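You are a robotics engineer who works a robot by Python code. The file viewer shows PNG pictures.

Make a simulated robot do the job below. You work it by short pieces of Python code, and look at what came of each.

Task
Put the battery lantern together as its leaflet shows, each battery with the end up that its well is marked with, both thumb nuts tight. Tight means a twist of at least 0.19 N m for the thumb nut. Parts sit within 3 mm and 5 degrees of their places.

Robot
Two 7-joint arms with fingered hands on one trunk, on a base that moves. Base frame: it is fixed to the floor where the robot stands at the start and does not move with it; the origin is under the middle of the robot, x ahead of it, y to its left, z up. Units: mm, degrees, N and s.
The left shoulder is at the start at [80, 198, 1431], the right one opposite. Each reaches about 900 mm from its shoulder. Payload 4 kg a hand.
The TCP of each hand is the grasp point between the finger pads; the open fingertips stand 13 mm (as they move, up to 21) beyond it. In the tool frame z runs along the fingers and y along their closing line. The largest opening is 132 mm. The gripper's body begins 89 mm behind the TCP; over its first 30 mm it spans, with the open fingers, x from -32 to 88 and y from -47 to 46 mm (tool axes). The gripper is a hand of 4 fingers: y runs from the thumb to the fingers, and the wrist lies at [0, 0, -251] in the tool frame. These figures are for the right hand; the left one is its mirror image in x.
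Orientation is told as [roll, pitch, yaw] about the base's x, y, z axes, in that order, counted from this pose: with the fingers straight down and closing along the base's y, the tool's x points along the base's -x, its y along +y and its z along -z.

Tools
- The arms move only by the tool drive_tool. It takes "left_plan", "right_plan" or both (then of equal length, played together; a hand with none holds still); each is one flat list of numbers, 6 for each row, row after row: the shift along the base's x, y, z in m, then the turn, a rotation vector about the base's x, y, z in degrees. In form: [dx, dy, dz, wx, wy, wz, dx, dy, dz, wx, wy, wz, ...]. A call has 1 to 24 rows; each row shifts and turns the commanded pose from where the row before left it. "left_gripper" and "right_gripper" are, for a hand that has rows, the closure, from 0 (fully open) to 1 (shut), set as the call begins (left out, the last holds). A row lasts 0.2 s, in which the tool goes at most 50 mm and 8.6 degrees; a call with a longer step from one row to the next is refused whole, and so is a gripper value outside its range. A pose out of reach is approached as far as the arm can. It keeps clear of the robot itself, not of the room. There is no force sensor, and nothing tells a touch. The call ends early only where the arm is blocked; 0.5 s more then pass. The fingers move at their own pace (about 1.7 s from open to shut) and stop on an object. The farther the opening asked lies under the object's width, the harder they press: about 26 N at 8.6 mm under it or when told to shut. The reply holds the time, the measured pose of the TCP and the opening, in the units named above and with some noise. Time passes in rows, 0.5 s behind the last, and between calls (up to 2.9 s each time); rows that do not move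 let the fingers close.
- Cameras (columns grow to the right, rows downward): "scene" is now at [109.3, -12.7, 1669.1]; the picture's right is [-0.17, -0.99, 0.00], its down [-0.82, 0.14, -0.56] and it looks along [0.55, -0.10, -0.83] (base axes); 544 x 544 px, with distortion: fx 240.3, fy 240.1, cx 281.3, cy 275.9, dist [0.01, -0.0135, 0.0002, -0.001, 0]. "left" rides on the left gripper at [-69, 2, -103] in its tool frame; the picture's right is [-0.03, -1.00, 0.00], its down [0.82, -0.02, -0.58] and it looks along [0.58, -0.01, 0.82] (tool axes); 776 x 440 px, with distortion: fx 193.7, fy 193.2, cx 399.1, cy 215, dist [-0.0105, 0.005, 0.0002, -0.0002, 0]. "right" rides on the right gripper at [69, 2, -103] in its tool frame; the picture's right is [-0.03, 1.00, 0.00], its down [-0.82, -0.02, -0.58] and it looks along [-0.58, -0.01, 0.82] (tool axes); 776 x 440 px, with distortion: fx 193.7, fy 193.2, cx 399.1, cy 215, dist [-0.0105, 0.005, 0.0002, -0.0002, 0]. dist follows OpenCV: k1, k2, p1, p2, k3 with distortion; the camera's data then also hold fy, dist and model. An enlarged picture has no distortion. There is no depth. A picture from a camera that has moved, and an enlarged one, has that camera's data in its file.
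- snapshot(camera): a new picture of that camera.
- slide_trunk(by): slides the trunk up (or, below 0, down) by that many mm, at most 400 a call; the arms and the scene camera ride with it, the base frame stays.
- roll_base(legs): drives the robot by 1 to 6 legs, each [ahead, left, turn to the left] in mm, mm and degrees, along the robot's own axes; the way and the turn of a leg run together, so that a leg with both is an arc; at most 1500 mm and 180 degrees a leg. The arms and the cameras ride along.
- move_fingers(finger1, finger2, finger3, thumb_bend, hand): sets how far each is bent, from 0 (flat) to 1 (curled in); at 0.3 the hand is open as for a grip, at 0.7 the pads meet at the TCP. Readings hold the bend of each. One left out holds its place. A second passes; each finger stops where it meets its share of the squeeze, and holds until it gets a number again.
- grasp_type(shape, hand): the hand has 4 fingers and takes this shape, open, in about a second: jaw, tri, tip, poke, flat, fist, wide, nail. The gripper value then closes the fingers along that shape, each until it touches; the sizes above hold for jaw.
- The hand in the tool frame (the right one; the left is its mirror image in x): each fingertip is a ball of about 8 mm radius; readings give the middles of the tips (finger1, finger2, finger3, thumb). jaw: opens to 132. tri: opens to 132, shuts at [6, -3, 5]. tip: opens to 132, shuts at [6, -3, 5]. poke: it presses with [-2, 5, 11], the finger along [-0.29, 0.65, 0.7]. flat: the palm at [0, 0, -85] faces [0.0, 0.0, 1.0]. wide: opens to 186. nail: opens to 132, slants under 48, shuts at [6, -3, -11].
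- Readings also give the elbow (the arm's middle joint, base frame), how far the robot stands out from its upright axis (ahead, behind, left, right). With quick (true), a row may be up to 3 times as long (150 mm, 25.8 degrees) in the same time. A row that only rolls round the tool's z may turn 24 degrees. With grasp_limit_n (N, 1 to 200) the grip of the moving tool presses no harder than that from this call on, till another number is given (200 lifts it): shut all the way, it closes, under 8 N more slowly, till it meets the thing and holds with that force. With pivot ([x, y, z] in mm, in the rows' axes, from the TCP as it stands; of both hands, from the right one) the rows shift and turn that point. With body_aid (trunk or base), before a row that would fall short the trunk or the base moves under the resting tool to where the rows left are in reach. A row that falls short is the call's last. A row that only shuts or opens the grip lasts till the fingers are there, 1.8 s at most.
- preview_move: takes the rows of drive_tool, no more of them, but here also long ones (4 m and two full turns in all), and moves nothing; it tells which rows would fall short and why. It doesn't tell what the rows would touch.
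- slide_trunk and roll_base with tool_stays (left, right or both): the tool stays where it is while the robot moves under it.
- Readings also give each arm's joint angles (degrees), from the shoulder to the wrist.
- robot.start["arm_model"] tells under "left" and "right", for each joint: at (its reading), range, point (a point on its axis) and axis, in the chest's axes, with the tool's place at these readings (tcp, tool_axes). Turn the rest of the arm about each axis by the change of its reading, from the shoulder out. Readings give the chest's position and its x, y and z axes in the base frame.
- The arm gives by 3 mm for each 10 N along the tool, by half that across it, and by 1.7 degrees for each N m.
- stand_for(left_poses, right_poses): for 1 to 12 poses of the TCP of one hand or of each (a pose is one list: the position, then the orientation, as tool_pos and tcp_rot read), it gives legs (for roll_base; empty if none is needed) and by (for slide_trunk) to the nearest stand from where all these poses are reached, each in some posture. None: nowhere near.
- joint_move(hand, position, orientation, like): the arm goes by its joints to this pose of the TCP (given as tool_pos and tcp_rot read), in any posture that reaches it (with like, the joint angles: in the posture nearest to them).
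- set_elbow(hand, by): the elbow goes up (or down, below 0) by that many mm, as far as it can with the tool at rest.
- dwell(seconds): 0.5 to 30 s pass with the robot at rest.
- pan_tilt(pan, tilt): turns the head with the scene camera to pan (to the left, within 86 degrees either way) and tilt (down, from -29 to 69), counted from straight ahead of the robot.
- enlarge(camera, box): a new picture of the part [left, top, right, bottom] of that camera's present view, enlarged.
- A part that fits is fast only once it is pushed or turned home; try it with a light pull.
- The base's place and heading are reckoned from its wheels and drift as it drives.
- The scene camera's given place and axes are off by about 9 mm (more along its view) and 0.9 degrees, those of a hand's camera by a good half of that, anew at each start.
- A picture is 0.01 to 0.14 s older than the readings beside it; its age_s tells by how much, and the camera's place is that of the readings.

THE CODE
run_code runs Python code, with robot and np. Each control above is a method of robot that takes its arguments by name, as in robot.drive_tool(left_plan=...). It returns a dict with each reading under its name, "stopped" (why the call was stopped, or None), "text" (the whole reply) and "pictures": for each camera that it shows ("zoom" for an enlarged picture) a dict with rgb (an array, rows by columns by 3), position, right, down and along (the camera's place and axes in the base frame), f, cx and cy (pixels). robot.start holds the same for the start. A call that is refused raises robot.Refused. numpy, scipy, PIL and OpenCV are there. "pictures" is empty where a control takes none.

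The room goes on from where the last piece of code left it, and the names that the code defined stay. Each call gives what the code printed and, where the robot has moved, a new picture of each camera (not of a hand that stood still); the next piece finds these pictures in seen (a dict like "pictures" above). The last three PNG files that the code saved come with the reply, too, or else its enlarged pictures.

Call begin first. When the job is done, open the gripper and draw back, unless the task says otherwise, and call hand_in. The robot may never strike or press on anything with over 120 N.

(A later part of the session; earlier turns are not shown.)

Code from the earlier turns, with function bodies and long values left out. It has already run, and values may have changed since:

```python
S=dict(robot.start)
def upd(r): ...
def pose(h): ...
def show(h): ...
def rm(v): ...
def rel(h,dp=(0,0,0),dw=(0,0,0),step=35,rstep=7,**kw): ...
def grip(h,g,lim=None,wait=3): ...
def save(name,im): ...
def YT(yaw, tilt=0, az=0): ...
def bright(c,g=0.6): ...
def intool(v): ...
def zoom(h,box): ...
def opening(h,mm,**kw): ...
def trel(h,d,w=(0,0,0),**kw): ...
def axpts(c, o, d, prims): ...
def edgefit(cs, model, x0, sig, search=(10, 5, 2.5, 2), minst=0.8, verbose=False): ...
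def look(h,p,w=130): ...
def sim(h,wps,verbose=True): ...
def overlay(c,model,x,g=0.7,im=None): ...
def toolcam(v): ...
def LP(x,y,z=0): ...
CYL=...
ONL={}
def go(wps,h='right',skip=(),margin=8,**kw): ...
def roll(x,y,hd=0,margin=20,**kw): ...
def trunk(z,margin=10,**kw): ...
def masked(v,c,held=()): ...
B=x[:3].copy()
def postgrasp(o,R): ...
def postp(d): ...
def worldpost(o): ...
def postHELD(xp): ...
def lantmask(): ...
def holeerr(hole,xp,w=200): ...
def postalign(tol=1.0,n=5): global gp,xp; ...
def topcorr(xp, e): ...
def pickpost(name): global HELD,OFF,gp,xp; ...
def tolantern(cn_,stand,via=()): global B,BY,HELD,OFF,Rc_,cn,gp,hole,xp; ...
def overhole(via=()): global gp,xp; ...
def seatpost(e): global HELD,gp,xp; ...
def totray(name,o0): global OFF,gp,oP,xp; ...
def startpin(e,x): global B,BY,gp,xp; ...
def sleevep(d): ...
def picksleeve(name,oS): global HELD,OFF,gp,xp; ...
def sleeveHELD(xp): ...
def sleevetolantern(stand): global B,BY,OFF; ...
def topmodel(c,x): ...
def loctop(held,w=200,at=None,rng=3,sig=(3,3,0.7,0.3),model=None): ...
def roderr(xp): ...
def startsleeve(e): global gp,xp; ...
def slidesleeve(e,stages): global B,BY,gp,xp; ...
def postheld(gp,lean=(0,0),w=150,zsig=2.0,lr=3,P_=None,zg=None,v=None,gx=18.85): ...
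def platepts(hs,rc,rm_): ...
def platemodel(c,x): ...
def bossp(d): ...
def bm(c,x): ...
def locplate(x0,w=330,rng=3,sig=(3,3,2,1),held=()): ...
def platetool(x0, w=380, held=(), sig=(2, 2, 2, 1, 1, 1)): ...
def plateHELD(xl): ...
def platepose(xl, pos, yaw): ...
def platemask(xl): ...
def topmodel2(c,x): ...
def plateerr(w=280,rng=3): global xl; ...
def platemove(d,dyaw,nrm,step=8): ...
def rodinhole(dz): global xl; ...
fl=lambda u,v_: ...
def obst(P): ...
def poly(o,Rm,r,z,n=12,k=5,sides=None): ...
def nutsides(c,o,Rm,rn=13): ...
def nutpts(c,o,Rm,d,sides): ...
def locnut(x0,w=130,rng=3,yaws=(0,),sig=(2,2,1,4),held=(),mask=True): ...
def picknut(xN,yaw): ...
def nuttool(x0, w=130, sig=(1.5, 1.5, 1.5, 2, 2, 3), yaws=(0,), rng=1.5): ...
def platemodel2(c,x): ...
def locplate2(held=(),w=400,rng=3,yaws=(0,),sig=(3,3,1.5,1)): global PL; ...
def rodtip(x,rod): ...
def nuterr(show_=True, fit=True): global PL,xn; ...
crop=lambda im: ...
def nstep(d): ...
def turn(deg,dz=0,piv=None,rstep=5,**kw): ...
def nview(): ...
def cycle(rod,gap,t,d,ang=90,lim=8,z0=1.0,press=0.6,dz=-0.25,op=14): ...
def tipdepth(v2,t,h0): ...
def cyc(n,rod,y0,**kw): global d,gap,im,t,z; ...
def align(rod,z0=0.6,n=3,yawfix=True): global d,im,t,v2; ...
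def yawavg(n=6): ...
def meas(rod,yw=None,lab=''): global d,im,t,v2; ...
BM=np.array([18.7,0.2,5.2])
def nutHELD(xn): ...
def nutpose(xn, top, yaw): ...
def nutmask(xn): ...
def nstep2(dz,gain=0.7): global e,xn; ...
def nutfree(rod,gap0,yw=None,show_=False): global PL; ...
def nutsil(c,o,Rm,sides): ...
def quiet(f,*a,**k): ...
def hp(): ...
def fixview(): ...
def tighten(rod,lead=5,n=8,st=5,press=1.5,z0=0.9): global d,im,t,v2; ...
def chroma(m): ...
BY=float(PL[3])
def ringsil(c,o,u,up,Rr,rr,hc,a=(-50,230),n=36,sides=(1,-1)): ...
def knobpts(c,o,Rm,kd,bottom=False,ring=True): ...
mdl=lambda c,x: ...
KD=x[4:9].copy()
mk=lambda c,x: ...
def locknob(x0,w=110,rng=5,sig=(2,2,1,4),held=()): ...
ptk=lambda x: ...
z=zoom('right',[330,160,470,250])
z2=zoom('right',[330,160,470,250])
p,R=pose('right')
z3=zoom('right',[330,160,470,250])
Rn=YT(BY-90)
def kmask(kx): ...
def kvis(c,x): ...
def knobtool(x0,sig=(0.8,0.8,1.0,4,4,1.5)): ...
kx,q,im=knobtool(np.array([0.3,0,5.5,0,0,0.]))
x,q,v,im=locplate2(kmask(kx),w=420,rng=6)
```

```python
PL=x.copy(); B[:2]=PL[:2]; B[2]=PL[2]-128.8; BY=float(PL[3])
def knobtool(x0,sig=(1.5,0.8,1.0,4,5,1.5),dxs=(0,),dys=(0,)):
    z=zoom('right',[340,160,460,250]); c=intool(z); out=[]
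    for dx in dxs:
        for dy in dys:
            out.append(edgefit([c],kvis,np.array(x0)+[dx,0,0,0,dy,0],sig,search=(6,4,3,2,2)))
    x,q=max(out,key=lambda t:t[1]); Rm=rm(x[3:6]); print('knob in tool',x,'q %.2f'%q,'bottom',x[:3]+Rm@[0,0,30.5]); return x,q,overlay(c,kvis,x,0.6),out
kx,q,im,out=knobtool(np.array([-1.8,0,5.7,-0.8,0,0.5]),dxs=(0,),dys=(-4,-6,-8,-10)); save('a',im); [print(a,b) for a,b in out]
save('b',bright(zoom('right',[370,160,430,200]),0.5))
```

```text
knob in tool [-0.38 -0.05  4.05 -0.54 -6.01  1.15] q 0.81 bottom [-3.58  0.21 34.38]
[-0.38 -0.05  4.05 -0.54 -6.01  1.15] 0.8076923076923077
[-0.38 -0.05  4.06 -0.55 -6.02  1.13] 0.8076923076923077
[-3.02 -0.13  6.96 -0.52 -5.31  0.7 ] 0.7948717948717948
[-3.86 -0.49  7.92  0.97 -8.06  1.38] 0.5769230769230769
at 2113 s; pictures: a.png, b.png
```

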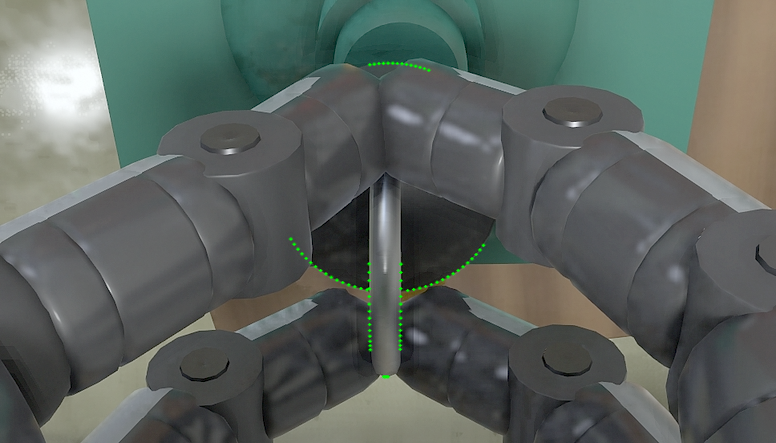

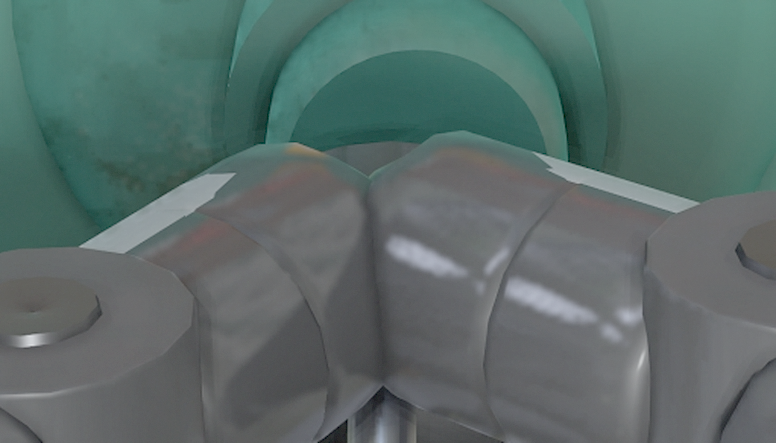

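```python
kx=np.array([-1.9,-0.1,5.8,-0.5,-5.6,0.9])
def kerr():
    global PL
    x,q,v,im=locplate2(kmask(kx),w=420,rng=3); p,R=v['tool']
    if q>0.3: PL=x.copy()
    Rm=R@rm(kx[3:6]); bot=p+R@kx[:3]+Rm@[0,0,30.5]; up=-Rm[:,2]; e=x[:3]+[0,0,38]-bot
    yaw=np.degrees(np.arctan2(Rm[1,0],Rm[0,0])); ey=(x[3]+90-yaw+90)%180-90
    print('plate',x,'q %.2f'%q,'| bottom->spigot top',e,'up',up[:2],'yaw err %.1f'%ey,'bottom over boss %.1f'%(bot[2]-x[2]-27.8)); return e,up,ey,bot-p,im
e,up,ey,pv_,im=kerr()
rel('right',e+[0,0,5],np.degrees(np.cross(up,[0,0,1.]))+[0,0,ey],step=6,rstep=1.5,pivot=[float(a) for a in pv_]); upd(robot.dwell(seconds=0.5))
kx2,q,im1,out=knobtool(kx,sig=(1.5,0.8,0.15,4,5,1.5),dys=(0,-2,2)); save('a',im1); kx=kx2
e,up,ey,pv_,im=kerr(); save('b',im)
```

```text
plate [ 595.31 -432.16  924.29   -5.42] q 0.55 | bottom->spigot top [  2.5    4.96 -24.93] up [0.   0.09] yaw err 0.8 bottom over boss 35.1
knob in tool [-2.01 -0.08  5.67 -0.45 -5.22  0.86] q 0.77 bottom [-4.79  0.14 36.04]
plate [ 596.13 -431.99  923.8    -5.51] q 0.43 | bottom->spigot top [ 0.46 -0.53 -5.17] up [-0. -0.] yaw err 0.0 bottom over boss 15.4
at 2115 s; pictures: scene, right, a.png, b.png
```

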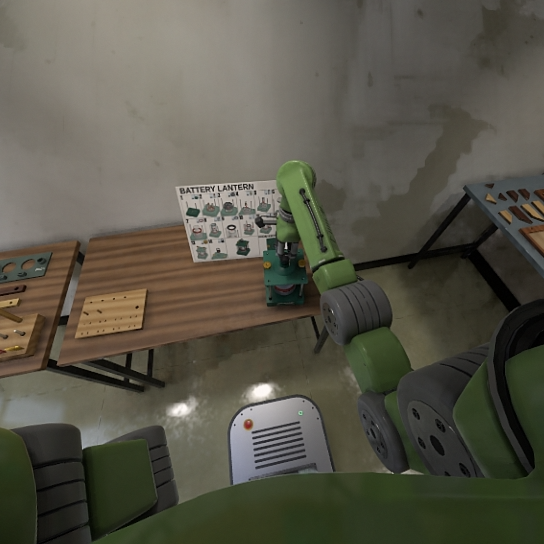

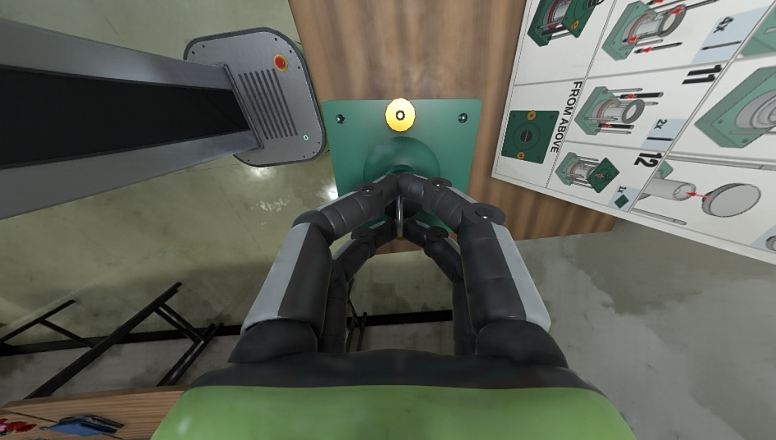

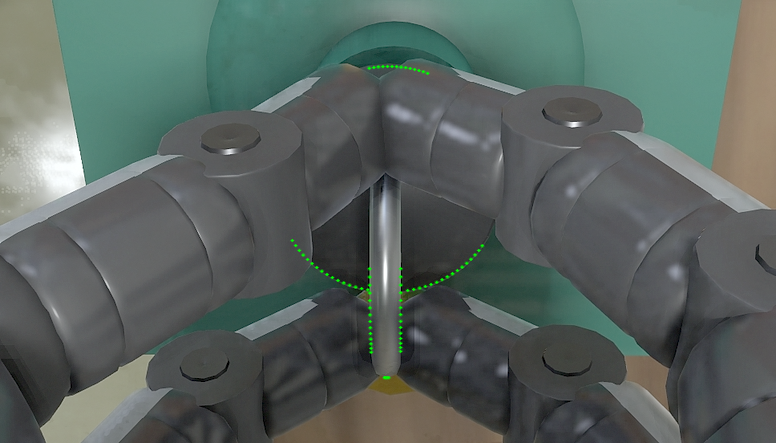

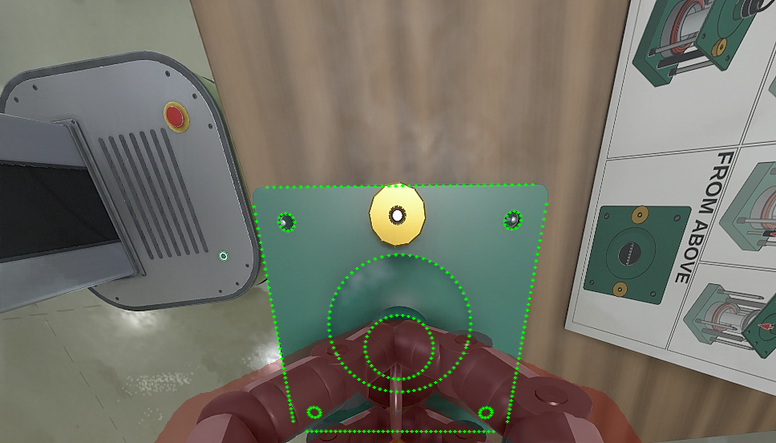

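```python
def kstep(dz,gain=0.7):
    global kx,e,up,ey
    rel('right',[e[0]*gain,e[1]*gain,dz],step=3); upd(robot.dwell(seconds=0.5))
    kx,q,im1,out=knobtool(kx,sig=(1.5,0.8,0.15,4,5,1.5),dys=(0,-3,3))
    e,up,ey,pv_,im=kerr(); return im1
i1=kstep(-4.5); i2=kstep(-2.5); i3=kstep(-2.5,0.5)
save('a',np.hstack([i[:,200:580] for i in (i1,i2,i3)]))
```

```text
knob in tool [-1.33 -0.1   5.09 -0.88 -5.19  1.55] q 0.85 bottom [-4.1   0.33 35.46]
plate [ 596.02 -432.43  924.65   -5.54] q 0.43 | bottom->spigot top [-0.31 -0.38 -1.97] up [-0.01 -0.  ] yaw err 0.7 bottom over boss 12.2
knob in tool [-2.    0.08  4.58 -0.71 -3.14  0.89] q 0.85 bottom [-3.67  0.44 35.04]
plate [ 595.3  -431.9   922.77   -5.52] q 0.44 | bottom->spigot top [-0.31 -0.43  0.5 ] up [-0.01 -0.04] yaw err 0.1 bottom over boss 9.7
knob in tool [-2.23 -0.04  4.15 -0.6  -2.59  0.58] q 0.82 bottom [-3.61  0.27 34.62]
plate [ 596.21 -431.55  925.58   -5.62] q 0.43 | bottom->spigot top [-0.19 -0.97  3.18] up [-0.01 -0.05] yaw err -0.2 bottom over boss 7.0
at 2119 s; pictures: scene, right, a.png
```

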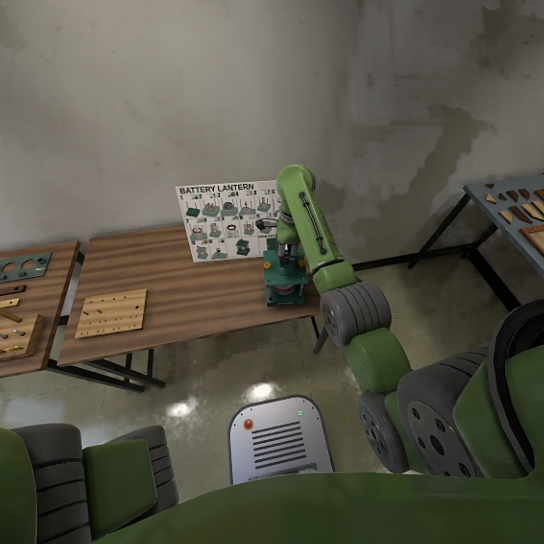

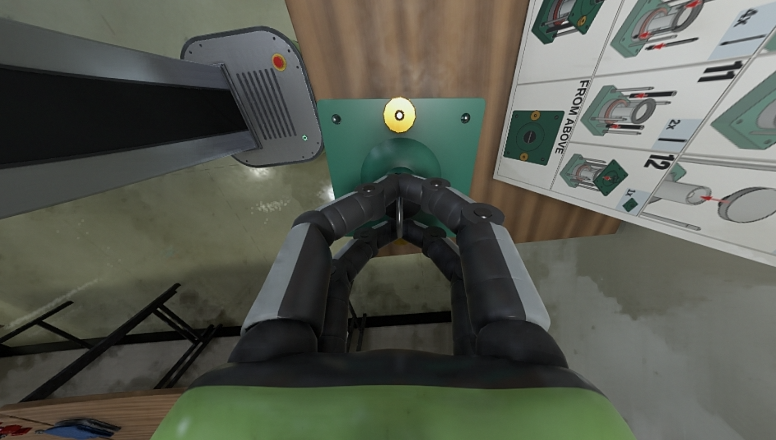

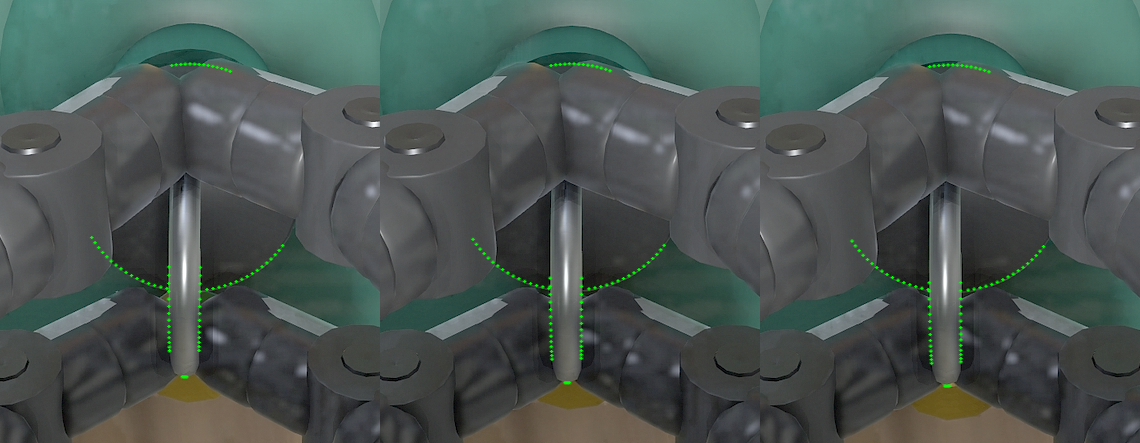

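```python
e=np.array([0,0.9,0]); i1=kstep(-2.0,1.0); e=np.zeros(3); i2=kstep(-2.0); e=np.zeros(3); i3=kstep(-2.0)
save('a',np.hstack([i[:,200:580] for i in (i1,i2,i3)])); print(S['right_fingertips'])
```

```text
knob in tool [-1.85 -0.02  3.88 -0.97 -3.39  0.89] q 0.81 bottom [-3.65  0.49 34.32]
plate [ 596.62 -432.39  924.4    -5.53] q 0.42 | bottom->spigot top [-0.29 -1.3   4.41] up [-0.01 -0.03] yaw err 0.1 bottom over boss 5.8
knob in tool [-1.93 -0.08  3.57 -0.63 -2.94  1.03] q 0.83 bottom [-3.49  0.24 34.03]
plate [ 596.55 -431.25  924.64   -5.54] q 0.42 | bottom->spigot top [-0.33 -1.07  5.34] up [-0.01 -0.04] yaw err 0.2 bottom over boss 4.9
knob in tool [-2.4  -0.14  3.19 -0.01 -3.27  0.71] q 0.74 bottom [-4.14 -0.14 33.64]
plate [ 595.17 -432.61  924.07   -5.5 ] q 0.42 | bottom->spigot top [-0.36 -1.06  5.74] up [ 0.   -0.03] yaw err -0.1 bottom over boss 4.5
[[18.7, 4.3, 4.2], [-17.6, 5.1, 4.3], [-17.9, -5.9, 3.6], [18.0, -3.9, 3.5]]
at 2122 s; pictures: scene, right, a.png
```

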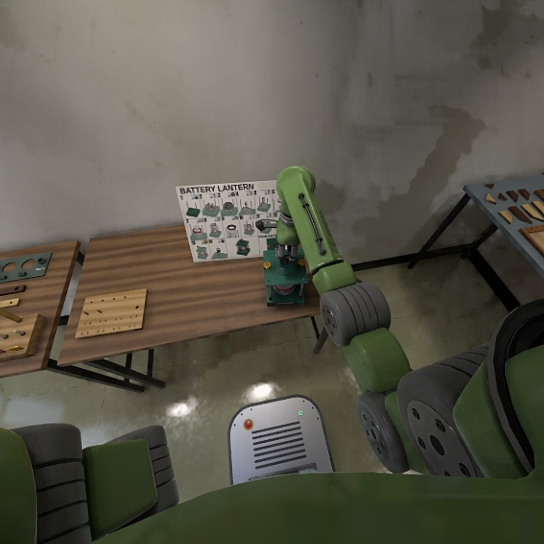

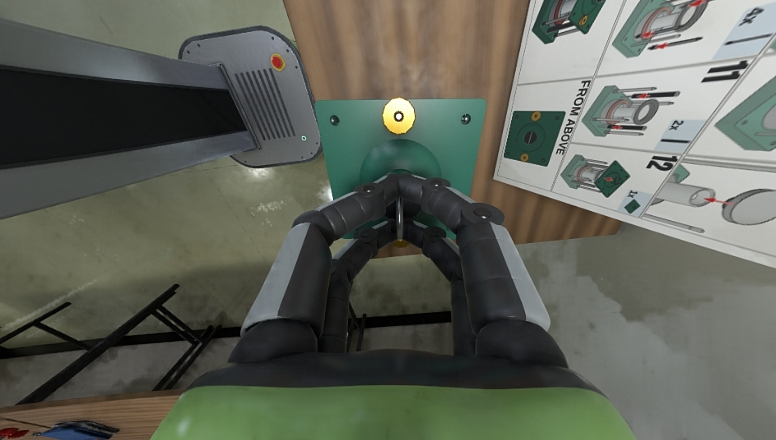

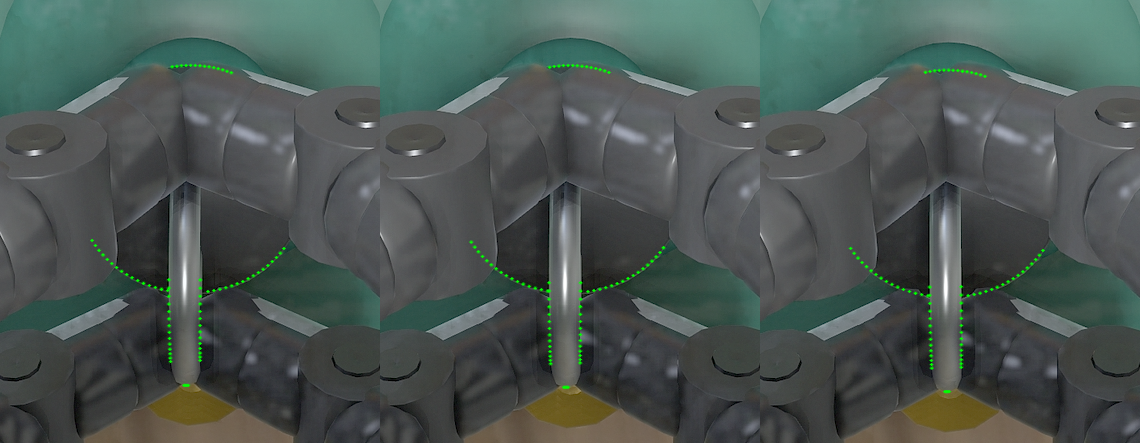

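```python
rel('right',[0,0,3.0]); opening('right',50,wait=2); HELD=[]
p,R=pose('right'); go([(p+[0,0,8],YT(BY-90))],skip=('spigot',),margin=3)
x,q,v,im=locplate2([('cyl',np.array([0,0,30.]),np.array([0,0,45.]),19)],w=420,rng=3); PL=x.copy(); print(x,q)
def knobon(x0=None,sig=(1.5,1.5,3,4,4,3),w=120):
    x0=np.r_[0,0,27.8+12.5+2,0,0,0] if x0 is None else np.array(x0,float)
    Rp=rm([0,0,PL[3]]); v=look('right',PL[:3]+[0,0,52],w); c=masked(v,toolcam(v))
    mdl=lambda c,x: knobpts(c,PL[:3]+Rp@x[:3],Rp@rm(x[3:6])@rm([0,0,90]),KD,bottom=True)
    out=[edgefit([c],mdl,x0+[0,0,dz,0,0,0],sig,search=(8,5,3,2,2)) for dz in (0,2,-2)]
    x,q=max(out,key=lambda t:t[1]); print('knob on plate',x,'q %.2f'%q,'gap over boss %.2f'%(x[2]-27.8-12.5)); return x,overlay(c,mdl,x,0.6)
xo,im=knobon(); save('a',im)
```

```text
open 49.5 tips [[18.0, 33.6, 5.3], [-18.0, 33.8, 5.5], [-17.9, -32.7, 4.8], [18.1, -32.9, 5.0]] [0.55, 0.55, 0.55, 0.55]
clear [(34.5, 'boss'), (48.7, 'dome'), (55.4, 'nut-1'), (56.3, 'nut+1')]
right pos [596.7, -429.1, 1000.8] rot [-0.2, 0.2, -95.4] open 49.5 q [-9.7, 2.6, 81.2, 22.0, 50.0, -134.0, 65.8] t 2125.2 stopped None
[ 595.82 -430.85  925.65   -5.44] 0.4937106918238994
knob on plate [ 0.2   0.71 43.55 -1.3   0.21  0.33] q 0.65 gap over boss 3.25
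at 2125 s; pictures: scene, right, a.png
```

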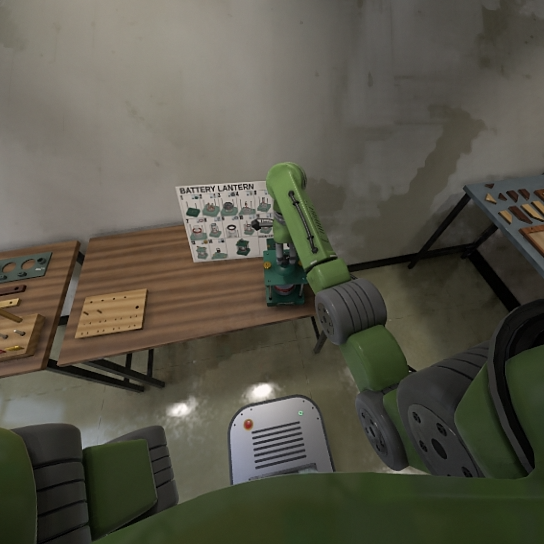

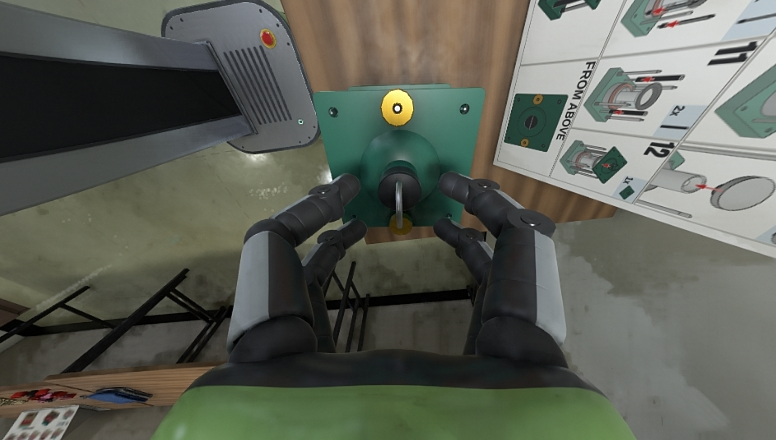

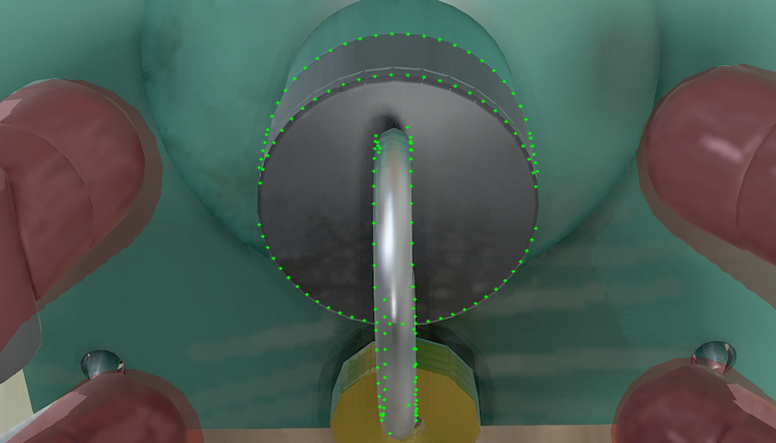

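```python
p,R=pose('right'); KT=PL[:3]+rm([0,0,PL[3]])@xo[:3]
tgt=KT+[0,0,7.5+4]-R@BM
rel('right',(tgt-p)*[1,1,0],step=8); opening('right',8,lim=200,wait=2)
def hp2():
    x,q,v,im=quiet(locplate2,[('cyl',np.array([18,0,10.]),np.array([18,0,30.]),19)],w=420); p,R=v['tool']; b=rm([0,0,-x[3]])@(p+R@BM-x[:3]); return b,q
b,q=hp2(); print(b,q)
rel('right',rm([0,0,PL[3]])@(np.array([0,0,xo[2]+7.5+3])-b),step=5); upd(robot.dwell(seconds=0.5))
b,q=hp2(); print(b,q); save('a',bright(zoom('right',[340,140,460,240]),0.6))
```

```text
open 8.0 tips [[17.9, 12.0, 5.1], [-18.1, 11.9, 5.9], [-17.6, -12.3, 4.9], [18.2, -12.7, 5.4]] [0.68, 0.68, 0.67, 0.68]
[-0.43  0.63 70.73] 0.5817610062893082
[ 0.31 -0.47 54.15] 0.5157232704402516
at 2130 s; pictures: scene, right, a.png
```

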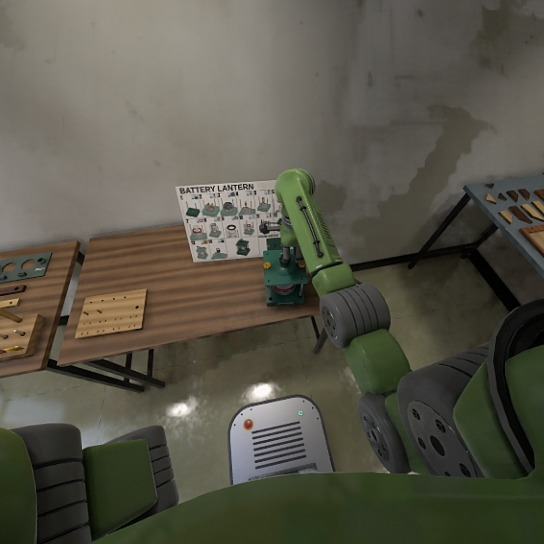

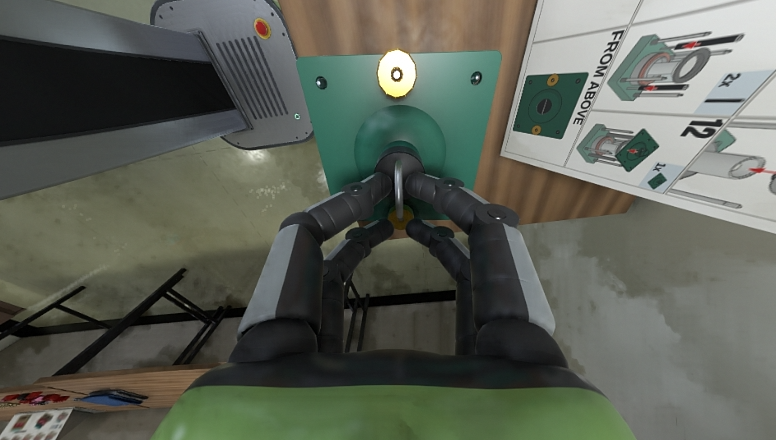

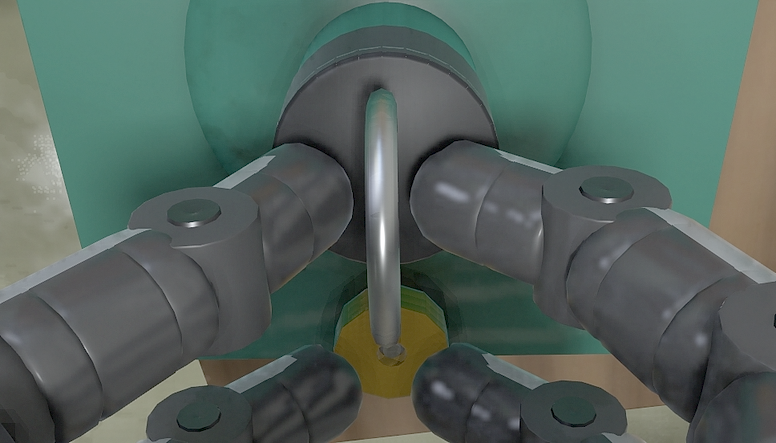

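```python
def ktop():
    # height of the knob from its near top and bottom arcs against the foot of the boss
    z=zoom('right',[340,130,460,230]); c=toolcam(z); 
    x,q,v,im=quiet(locplate2,[('cyl',np.array([18,0,10.]),np.array([18,0,30.]),19)],w=420)
    mdl=lambda c,y: axpts(c,x[:3]+[y[1],0,0],[0,0,1],[('c',y[0],17.5,-60,60,24),('c',y[0]-12.3,18,-60,60,24)])
    y,q=max([edgefit([c],mdl,[h,0],(2,1),search=(6,4,2,2)) for h in (40,42,44)],key=lambda t:t[1]); return y[0],q,overlay(c,mdl,y,0.6)
b0,q=hp2(); k0,q,im=ktop(); print(k0,q); ims=[im]; cum=0
for dz in (3,2,2,2,2,2,2):
    rel('right',[0,0,-dz]); cum+=dz; b,q=hp2(); k,qk,im=ktop(); ims.append(im); give=cum-(b0[2]-b[2])
    print('cmd',cum,'ball',b,'give %.1f (%.0f N)'%(give,give/0.3),'knob top %.2f q %.2f'%(k,qk),np.array(S['right_fingertips'])[[0,3]].round(1).tolist())
    if give>9: break
save('a',np.hstack([i[:,220:560] for i in (ims[0],ims[len(ims)//3],ims[2*len(ims)//3],ims[-1])]))
```

```text
41.5956043474734 0.6458333333333334
cmd 3 ball [ 0.63 -0.35 54.29] give 3.1 (10 N) knob top 41.40 q 0.67 [[17.9, 12.0, 5.1], [18.2, -12.7, 5.4]]
cmd 5 ball [ 0.54 -0.18 53.34] give 4.2 (14 N) knob top 41.09 q 0.69 [[17.9, 12.0, 3.2], [18.2, -12.7, 5.4]]
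cmd 7 ball [ 1.08 -0.31 53.41] give 6.3 (21 N) knob top 41.42 q 0.56 [[17.1, 11.3, 5.0], [18.4, -12.7, 6.4]]
cmd 9 ball [ 1.57 -0.37 53.45] give 8.3 (28 N) knob top 41.64 q 0.67 [[17.1, 11.3, 5.0], [18.2, -12.6, 4.9]]
cmd 11 ball [ 1.26 -0.38 53.44] give 10.3 (34 N) knob top 41.71 q 0.67 [[17.1, 11.3, 5.0], [18.2, -12.6, 4.9]]
at 2133 s; pictures: scene, a.png
```

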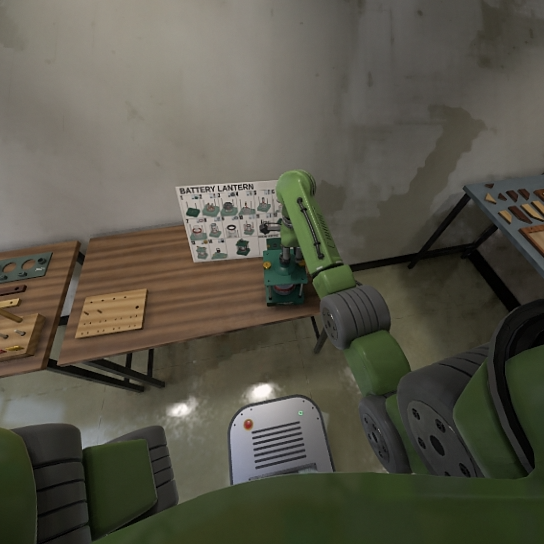

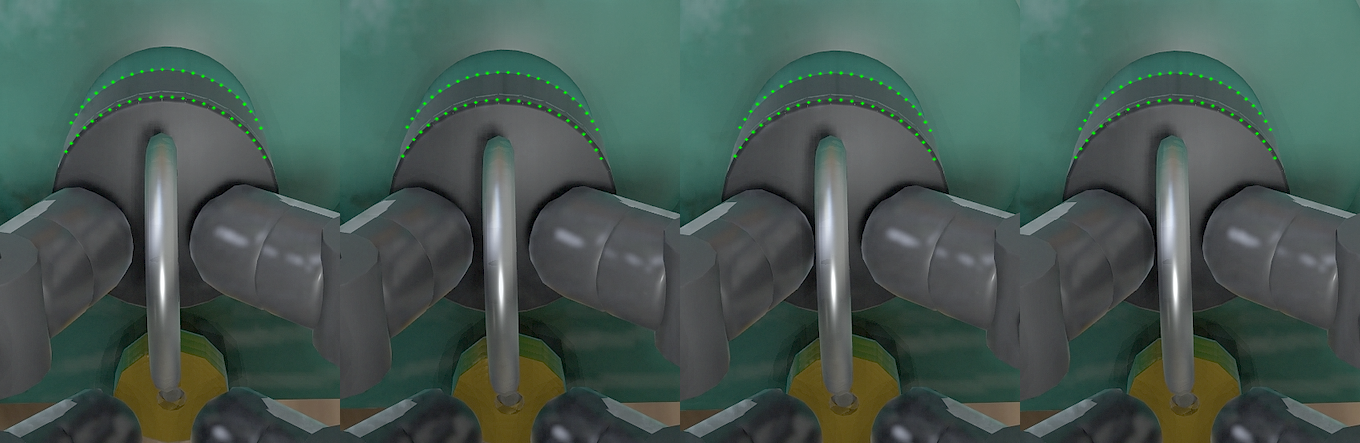

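```python
print(S['text'][:900]); za=bright(zoom('right',[340,140,460,240]),0.6); full=robot.snapshot(camera='right')['pictures']['right']['rgb']
sc=zoom('scene',[250,225,320,295]); 
for dz in (3,3,3,2,2,2):
    rel('right',[0,0,dz]); cum-=dz; b,q=hp2(); print('cmd',cum,'ball',b,pose('right')[0],S['chest position'],S['right_joint angles'])
zb=bright(zoom('right',[340,140,460,240]),0.6)
save('a',np.vstack([za,zb])); save('b',bright(sc,0.6))
```

```text
time_s: 2133.0
left_tool_pos: [-19.2, 313.5, 975.9]
left_tcp_rot: [0.0, 0.1, 59.1]
left_opening: 131.9
left_shape: jaw
left_bend: [0.3, 0.3, 0.3, 0.3]
left_fingertips: [[-18.3, 73.6, 4.2], [17.8, 73.8, 5.1], [18.7, -74.0, 4.7], [-17.5, -74.1, 5.3]]
left_joint angles: [106.0, -4.9, 96.2, 5.8, 40.9, -119.9, 83.1]
left_elbow: [68.2, 18.3, 1224.6]
right_tool_pos: [595.3, -450.9, 982.3]
right_tcp_rot: [0.9, 0.8, -95.7]
right_opening: 9.0
right_shape: jaw
right_bend: [0.69, 0.68, 0.67, 0.67]
right_fingertips: [[17.1, 11.3, 5.0], [-18.1, 11.9, 5.9], [-17.6, -12.3, 4.9], [18.2, -12.6, 4.9]]
right_joint angles: [-7.2, -0.6, 80.1, 25.1, 48.0, -130.5, 61.2]
right_elbow: [287.8, -500.9, 1188.9]
right joints allow a turn about the tool's z of: [120.0, -260.0]
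trunk travel left (down, up): [-764.0, 76.0]
robot x, y, heading: [38.4, -327.7, 0.7]
stands out: [611.0, 275.0, 728.0, 275.0]
chest position: 
cmd 8 ball [ 1.36 -0.37 53.42] [ 595.4 -450.9  982.5] [38.1, -323.7, 1353.9] [-7.1, -0.4, 80.1, 25.0, 48.1, -130.6, 61.3]
cmd 5 ball [ 0.86 -0.34 54.13] [ 594.8 -451.3  983.6] [38.2, -323.6, 1353.8] [-7.2, -0.4, 80.4, 24.6, 48.2, -131.0, 61.5]
cmd 2 ball [ 0.1  -0.15 54.47] [ 594.3 -451.2  984. ] [38.4, -323.5, 1353.8] [-7.3, -0.2, 80.5, 24.3, 48.4, -131.3, 61.7]
cmd 0 ball [ 0.07  0.02 54.64] [ 594.7 -450.7  984. ] [39.1, -324.3, 1354.4] [-7.4, 0.0, 80.6, 23.9, 48.5, -131.7, 61.9]
cmd -2 ball [ 0.47  0.23 55.47] [ 594.7 -450.6  984.6] [39.4, -324.3, 1354.4] [-7.4, 0.3, 80.7, 23.5, 48.6, -132.0, 62.1]
cmd -4 ball [ 0.29 -0.44 57.51] [ 593.9 -450.5  987.1] [39.5, -324.3, 1354.4] [-7.4, 0.2, 81.2, 23.4, 48.8, -132.3, 62.3]
at 2137 s; pictures: scene, right, a.png, b.png
```

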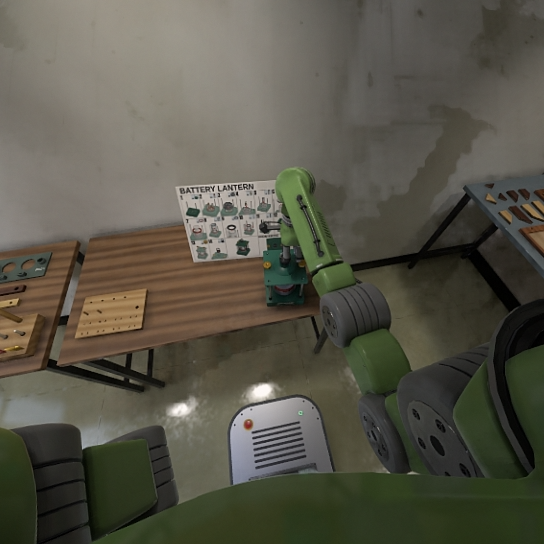

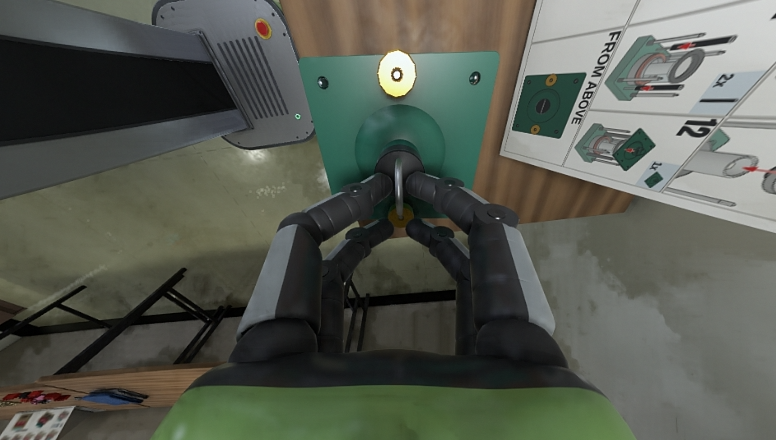

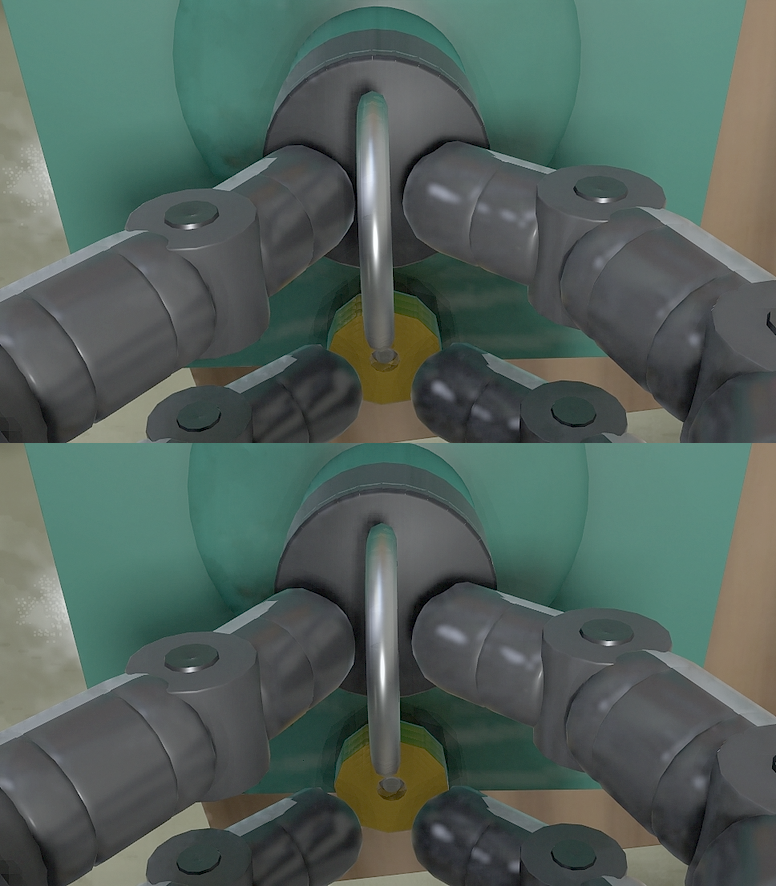

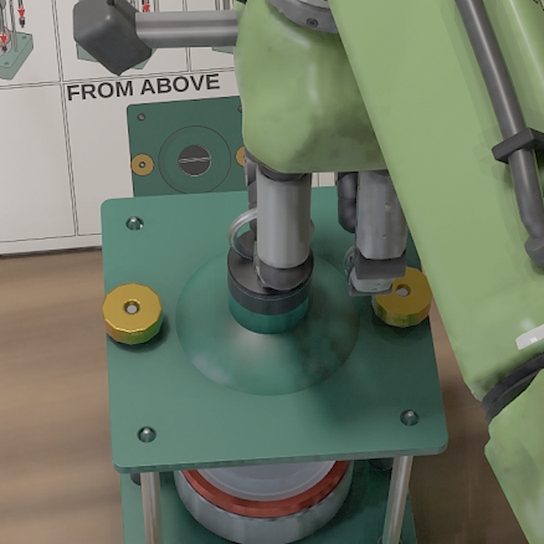

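```python
ONL['hanger']=(0,0,18.5,128.8+84)
opening('right',30,wait=0); rel('right',[0,0,55],step=15); opening('right',90,wait=0)
yw=85; Rv=YT(yw,34,yw); dirv=np.array([np.cos(np.radians(yw)),np.sin(np.radians(yw)),0]); C0=PL[:3].copy(); pv=C0-118*dirv+[0,0,30-46]
wps=[(np.array([600,-560,1035.]),YT(-60)),(np.array([600,-590,990.]),YT(20)),(np.array([595,-590,960.]),YT(85,15,85)),(pv+[0,-25,0],Rv),(pv,Rv)]
print(sim('right',wps,False))
go(wps,fix=1)
vs=look('right',C0+[0,0,35],90); save('a',bright(vs,0.6)[::-1,::-1])
v=look('right',C0+[0,0,10],200); save('b',bright(v,0.6)[::-1,::-1])
```

```text
open 28.0 tips [[18.3, 22.7, 4.9], [-17.8, 22.1, 5.5], [-17.9, -22.7, 4.5], [18.7, -22.9, 5.7]] [0.61, 0.61, 0.61, 0.62]
open 89.6 tips [[18.5, 52.1, 5.7], [-18.6, 53.1, 5.3], [-18.2, -52.5, 6.0], [17.5, -52.2, 5.2]] [0.43, 0.43, 0.43, 0.43]
{'dmin': 482, 'dmax': 546, 'J2min': 4, 'J6min': 140, 'J7': (-133, 57), 'err': np.float64(0.0)}
clear [(19.9, 'plate'), (30.5, 'post1-1'), (31.8, 'post-1-1'), (34.8, 'hanger')]
right pos [586.0, -549.5, 909.4] rot [0.7, -34.0, 84.7] open 89.8 q [21.4, 10.8, 34.5, 54.4, 85.6, -136.5, -135.9] t 2152.4 stopped None
at 2152 s; pictures: scene, right, a.png, b.png
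```

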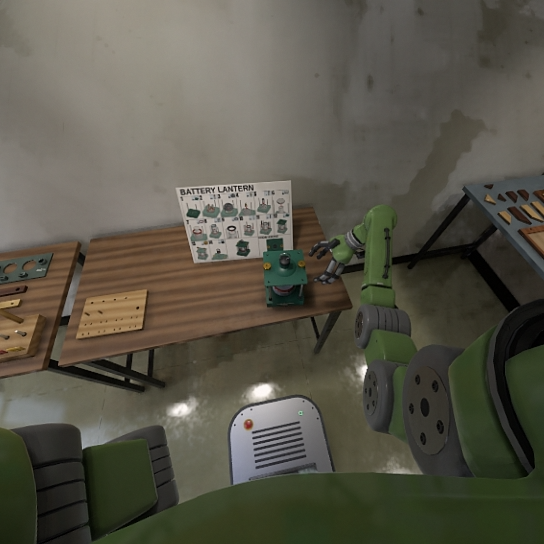

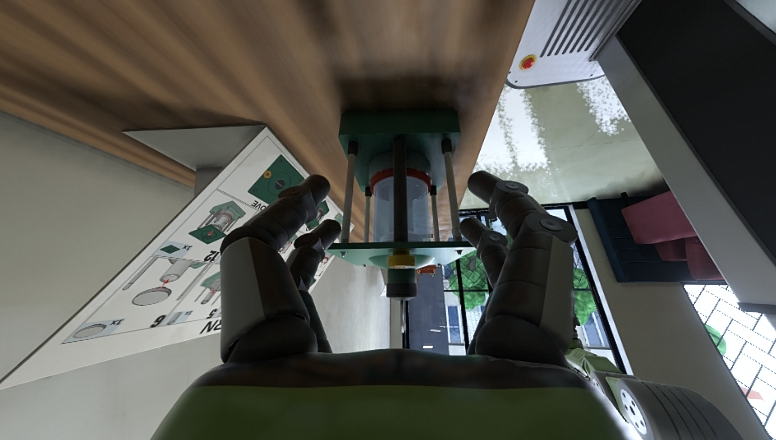

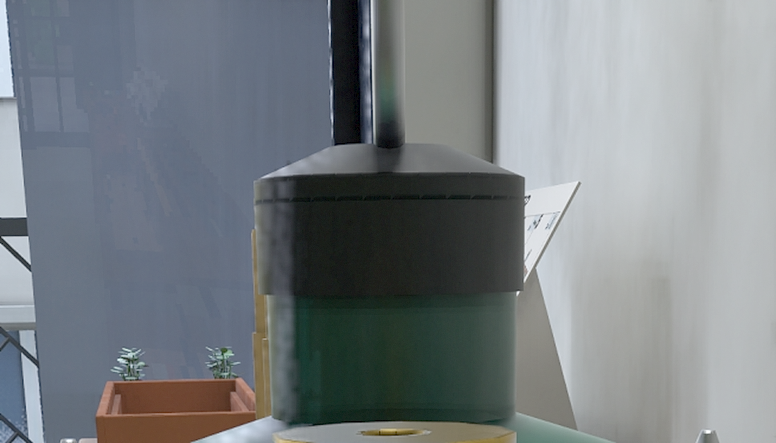

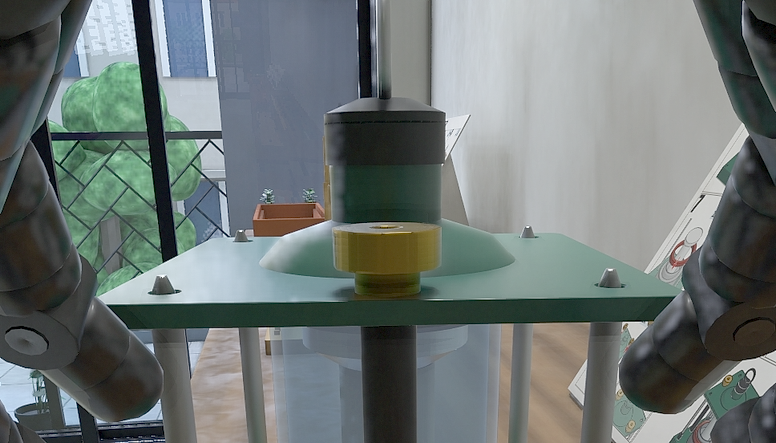

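```python
wps=[(pv+[0,-25,0],Rv),(np.array([595,-590,960.]),YT(85,15,85)),(np.array([600,-590,1000.]),YT(20)),(np.array([600,-560,1040.]),YT(-60)),(C0+[0,0,115],YT(BY-90))]
go(wps); opening('right',46,wait=1)
KD[1]=15.0
go([(C0+[0,0,75],YT(BY-90))],fix=1,skip=('hanger',))
def hp3():
    x,q,v,im=quiet(locplate2,[('cyl',np.array([0,0,0.]),np.array([0,0,45.]),19)],w=420); p,R=v['tool']; b=rm([0,0,-x[3]])@(p+R@np.array([0.4,0.2,5.2])-x[:3]); return b,q,x
b,q,x=hp3(); print(b,q); PL=x.copy()
rel('right',rm([0,0,PL[3]])@(np.array([0,0,45])-b),step=8); upd(robot.dwell(seconds=0.5))
b,q,x=hp3(); print(b,q)
rel('right',rm([0,0,PL[3]])@(np.array([0,0,36])-b),step=5); upd(robot.dwell(seconds=0.5))
b,q,x=hp3(); print(b,q)
z0=zoom('right',[320,140,480,260]); save('a',bright(z0,0.6))
```

```text
clear [(28.9, 'plate'), (34.0, 'hanger'), (39.4, 'post1-1'), (40.9, 'post-1-1')]
right pos [596.7, -430.2, 1041.5] rot [0.0, 0.4, -95.3] open 89.8 q [-9.6, 4.5, 86.8, 17.4, 53.9, -139.2, 69.4] t 2163.4 stopped None
open 46.3 tips [[17.2, 30.6, 4.7], [-17.9, 31.5, 5.0], [-17.9, -30.7, 5.0], [18.4, -31.2, 4.9]] [0.56, 0.56, 0.56, 0.56]
clear [(31.2, 'spigot'), (38.3, 'boss'), (53.5, 'dome'), (58.1, 'nut+1')]
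right pos [596.6, -432.1, 1000.2] rot [0.2, -0.2, -95.7] open 46.3 q [-9.8, 2.5, 81.2, 22.3, 49.6, -134.2, 66.2] t 2167.0 stopped None
[ 1.44  0.96 70.49] 0.4779874213836478
[-0.69 -0.77 44.98] 0.4088050314465409
[ 1.01  0.5  36.09] 0.36163522012578614
at 2170 s; pictures: scene, right, a.png
```

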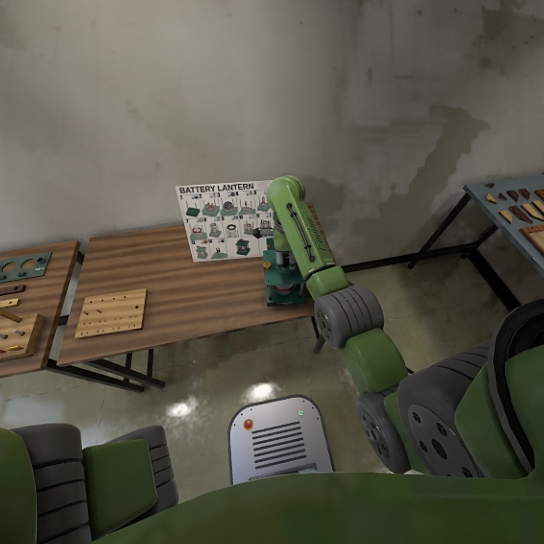

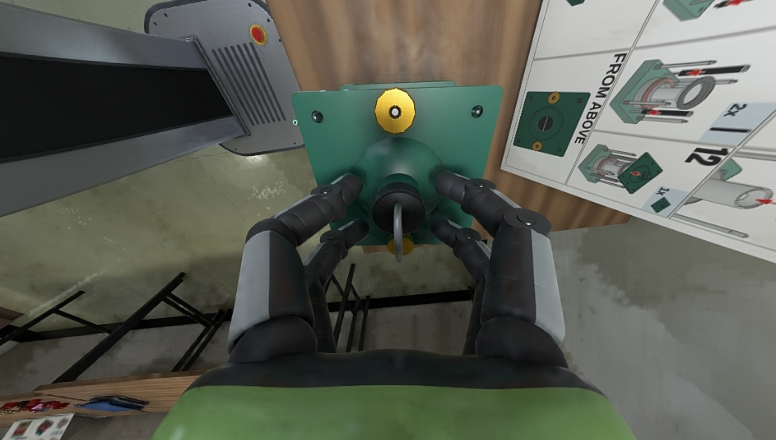

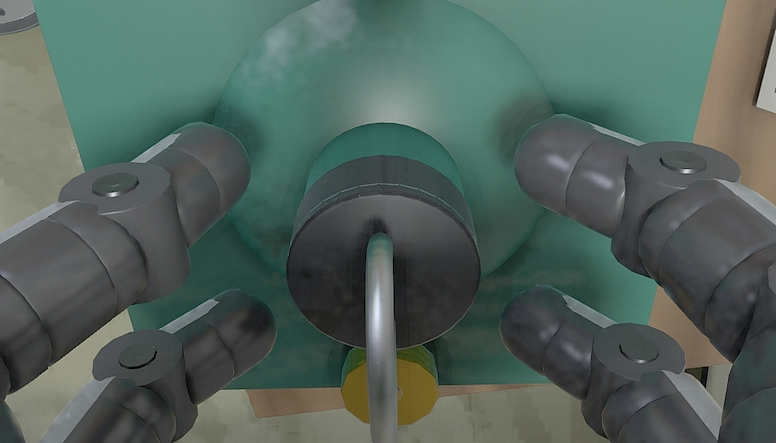

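```python
rel('right',rm([0,0,PL[3]])@np.array([-0.7,-0.3,-1.0]))
opening('right',8,lim=3,wait=8)
box=[320,140,480,260]
def strip():
    z=zoom('right',box); return bright(z,0.6)[:,200:580]
ims=[strip()]; b0,q,x=hp3(); print(b0)
for i in range(3):
    rel('right',[0,0,1.5]); b,q,x=hp3(); print(b,x,np.array(S['right_fingertips'])[:,1]); ims.append(strip())
save('a',np.hstack(ims))
```

```text
open 18.1 tips [[17.7, 15.5, 4.6], [-18.0, 17.3, 5.1], [-18.6, -14.7, 4.0], [18.0, -14.6, 3.5]] [0.66, 0.65, 0.66, 0.65]
[-0.18 -0.08 34.79]
[-0.12 -0.09 34.91] [ 595.38 -431.76  925.89   -5.49] [ 15.5  17.3 -14.7 -14.6]
[-0.15 -0.11 35.35] [ 595.52 -431.34  924.05   -5.5 ] [ 15.5  17.3 -15.4 -14.6]
[-0.22 -0.1  36.48] [ 596.29 -431.27  925.52   -5.47] [ 15.5  17.3 -15.4 -14.6]
at 2175 s; pictures: scene, right, a.png
```

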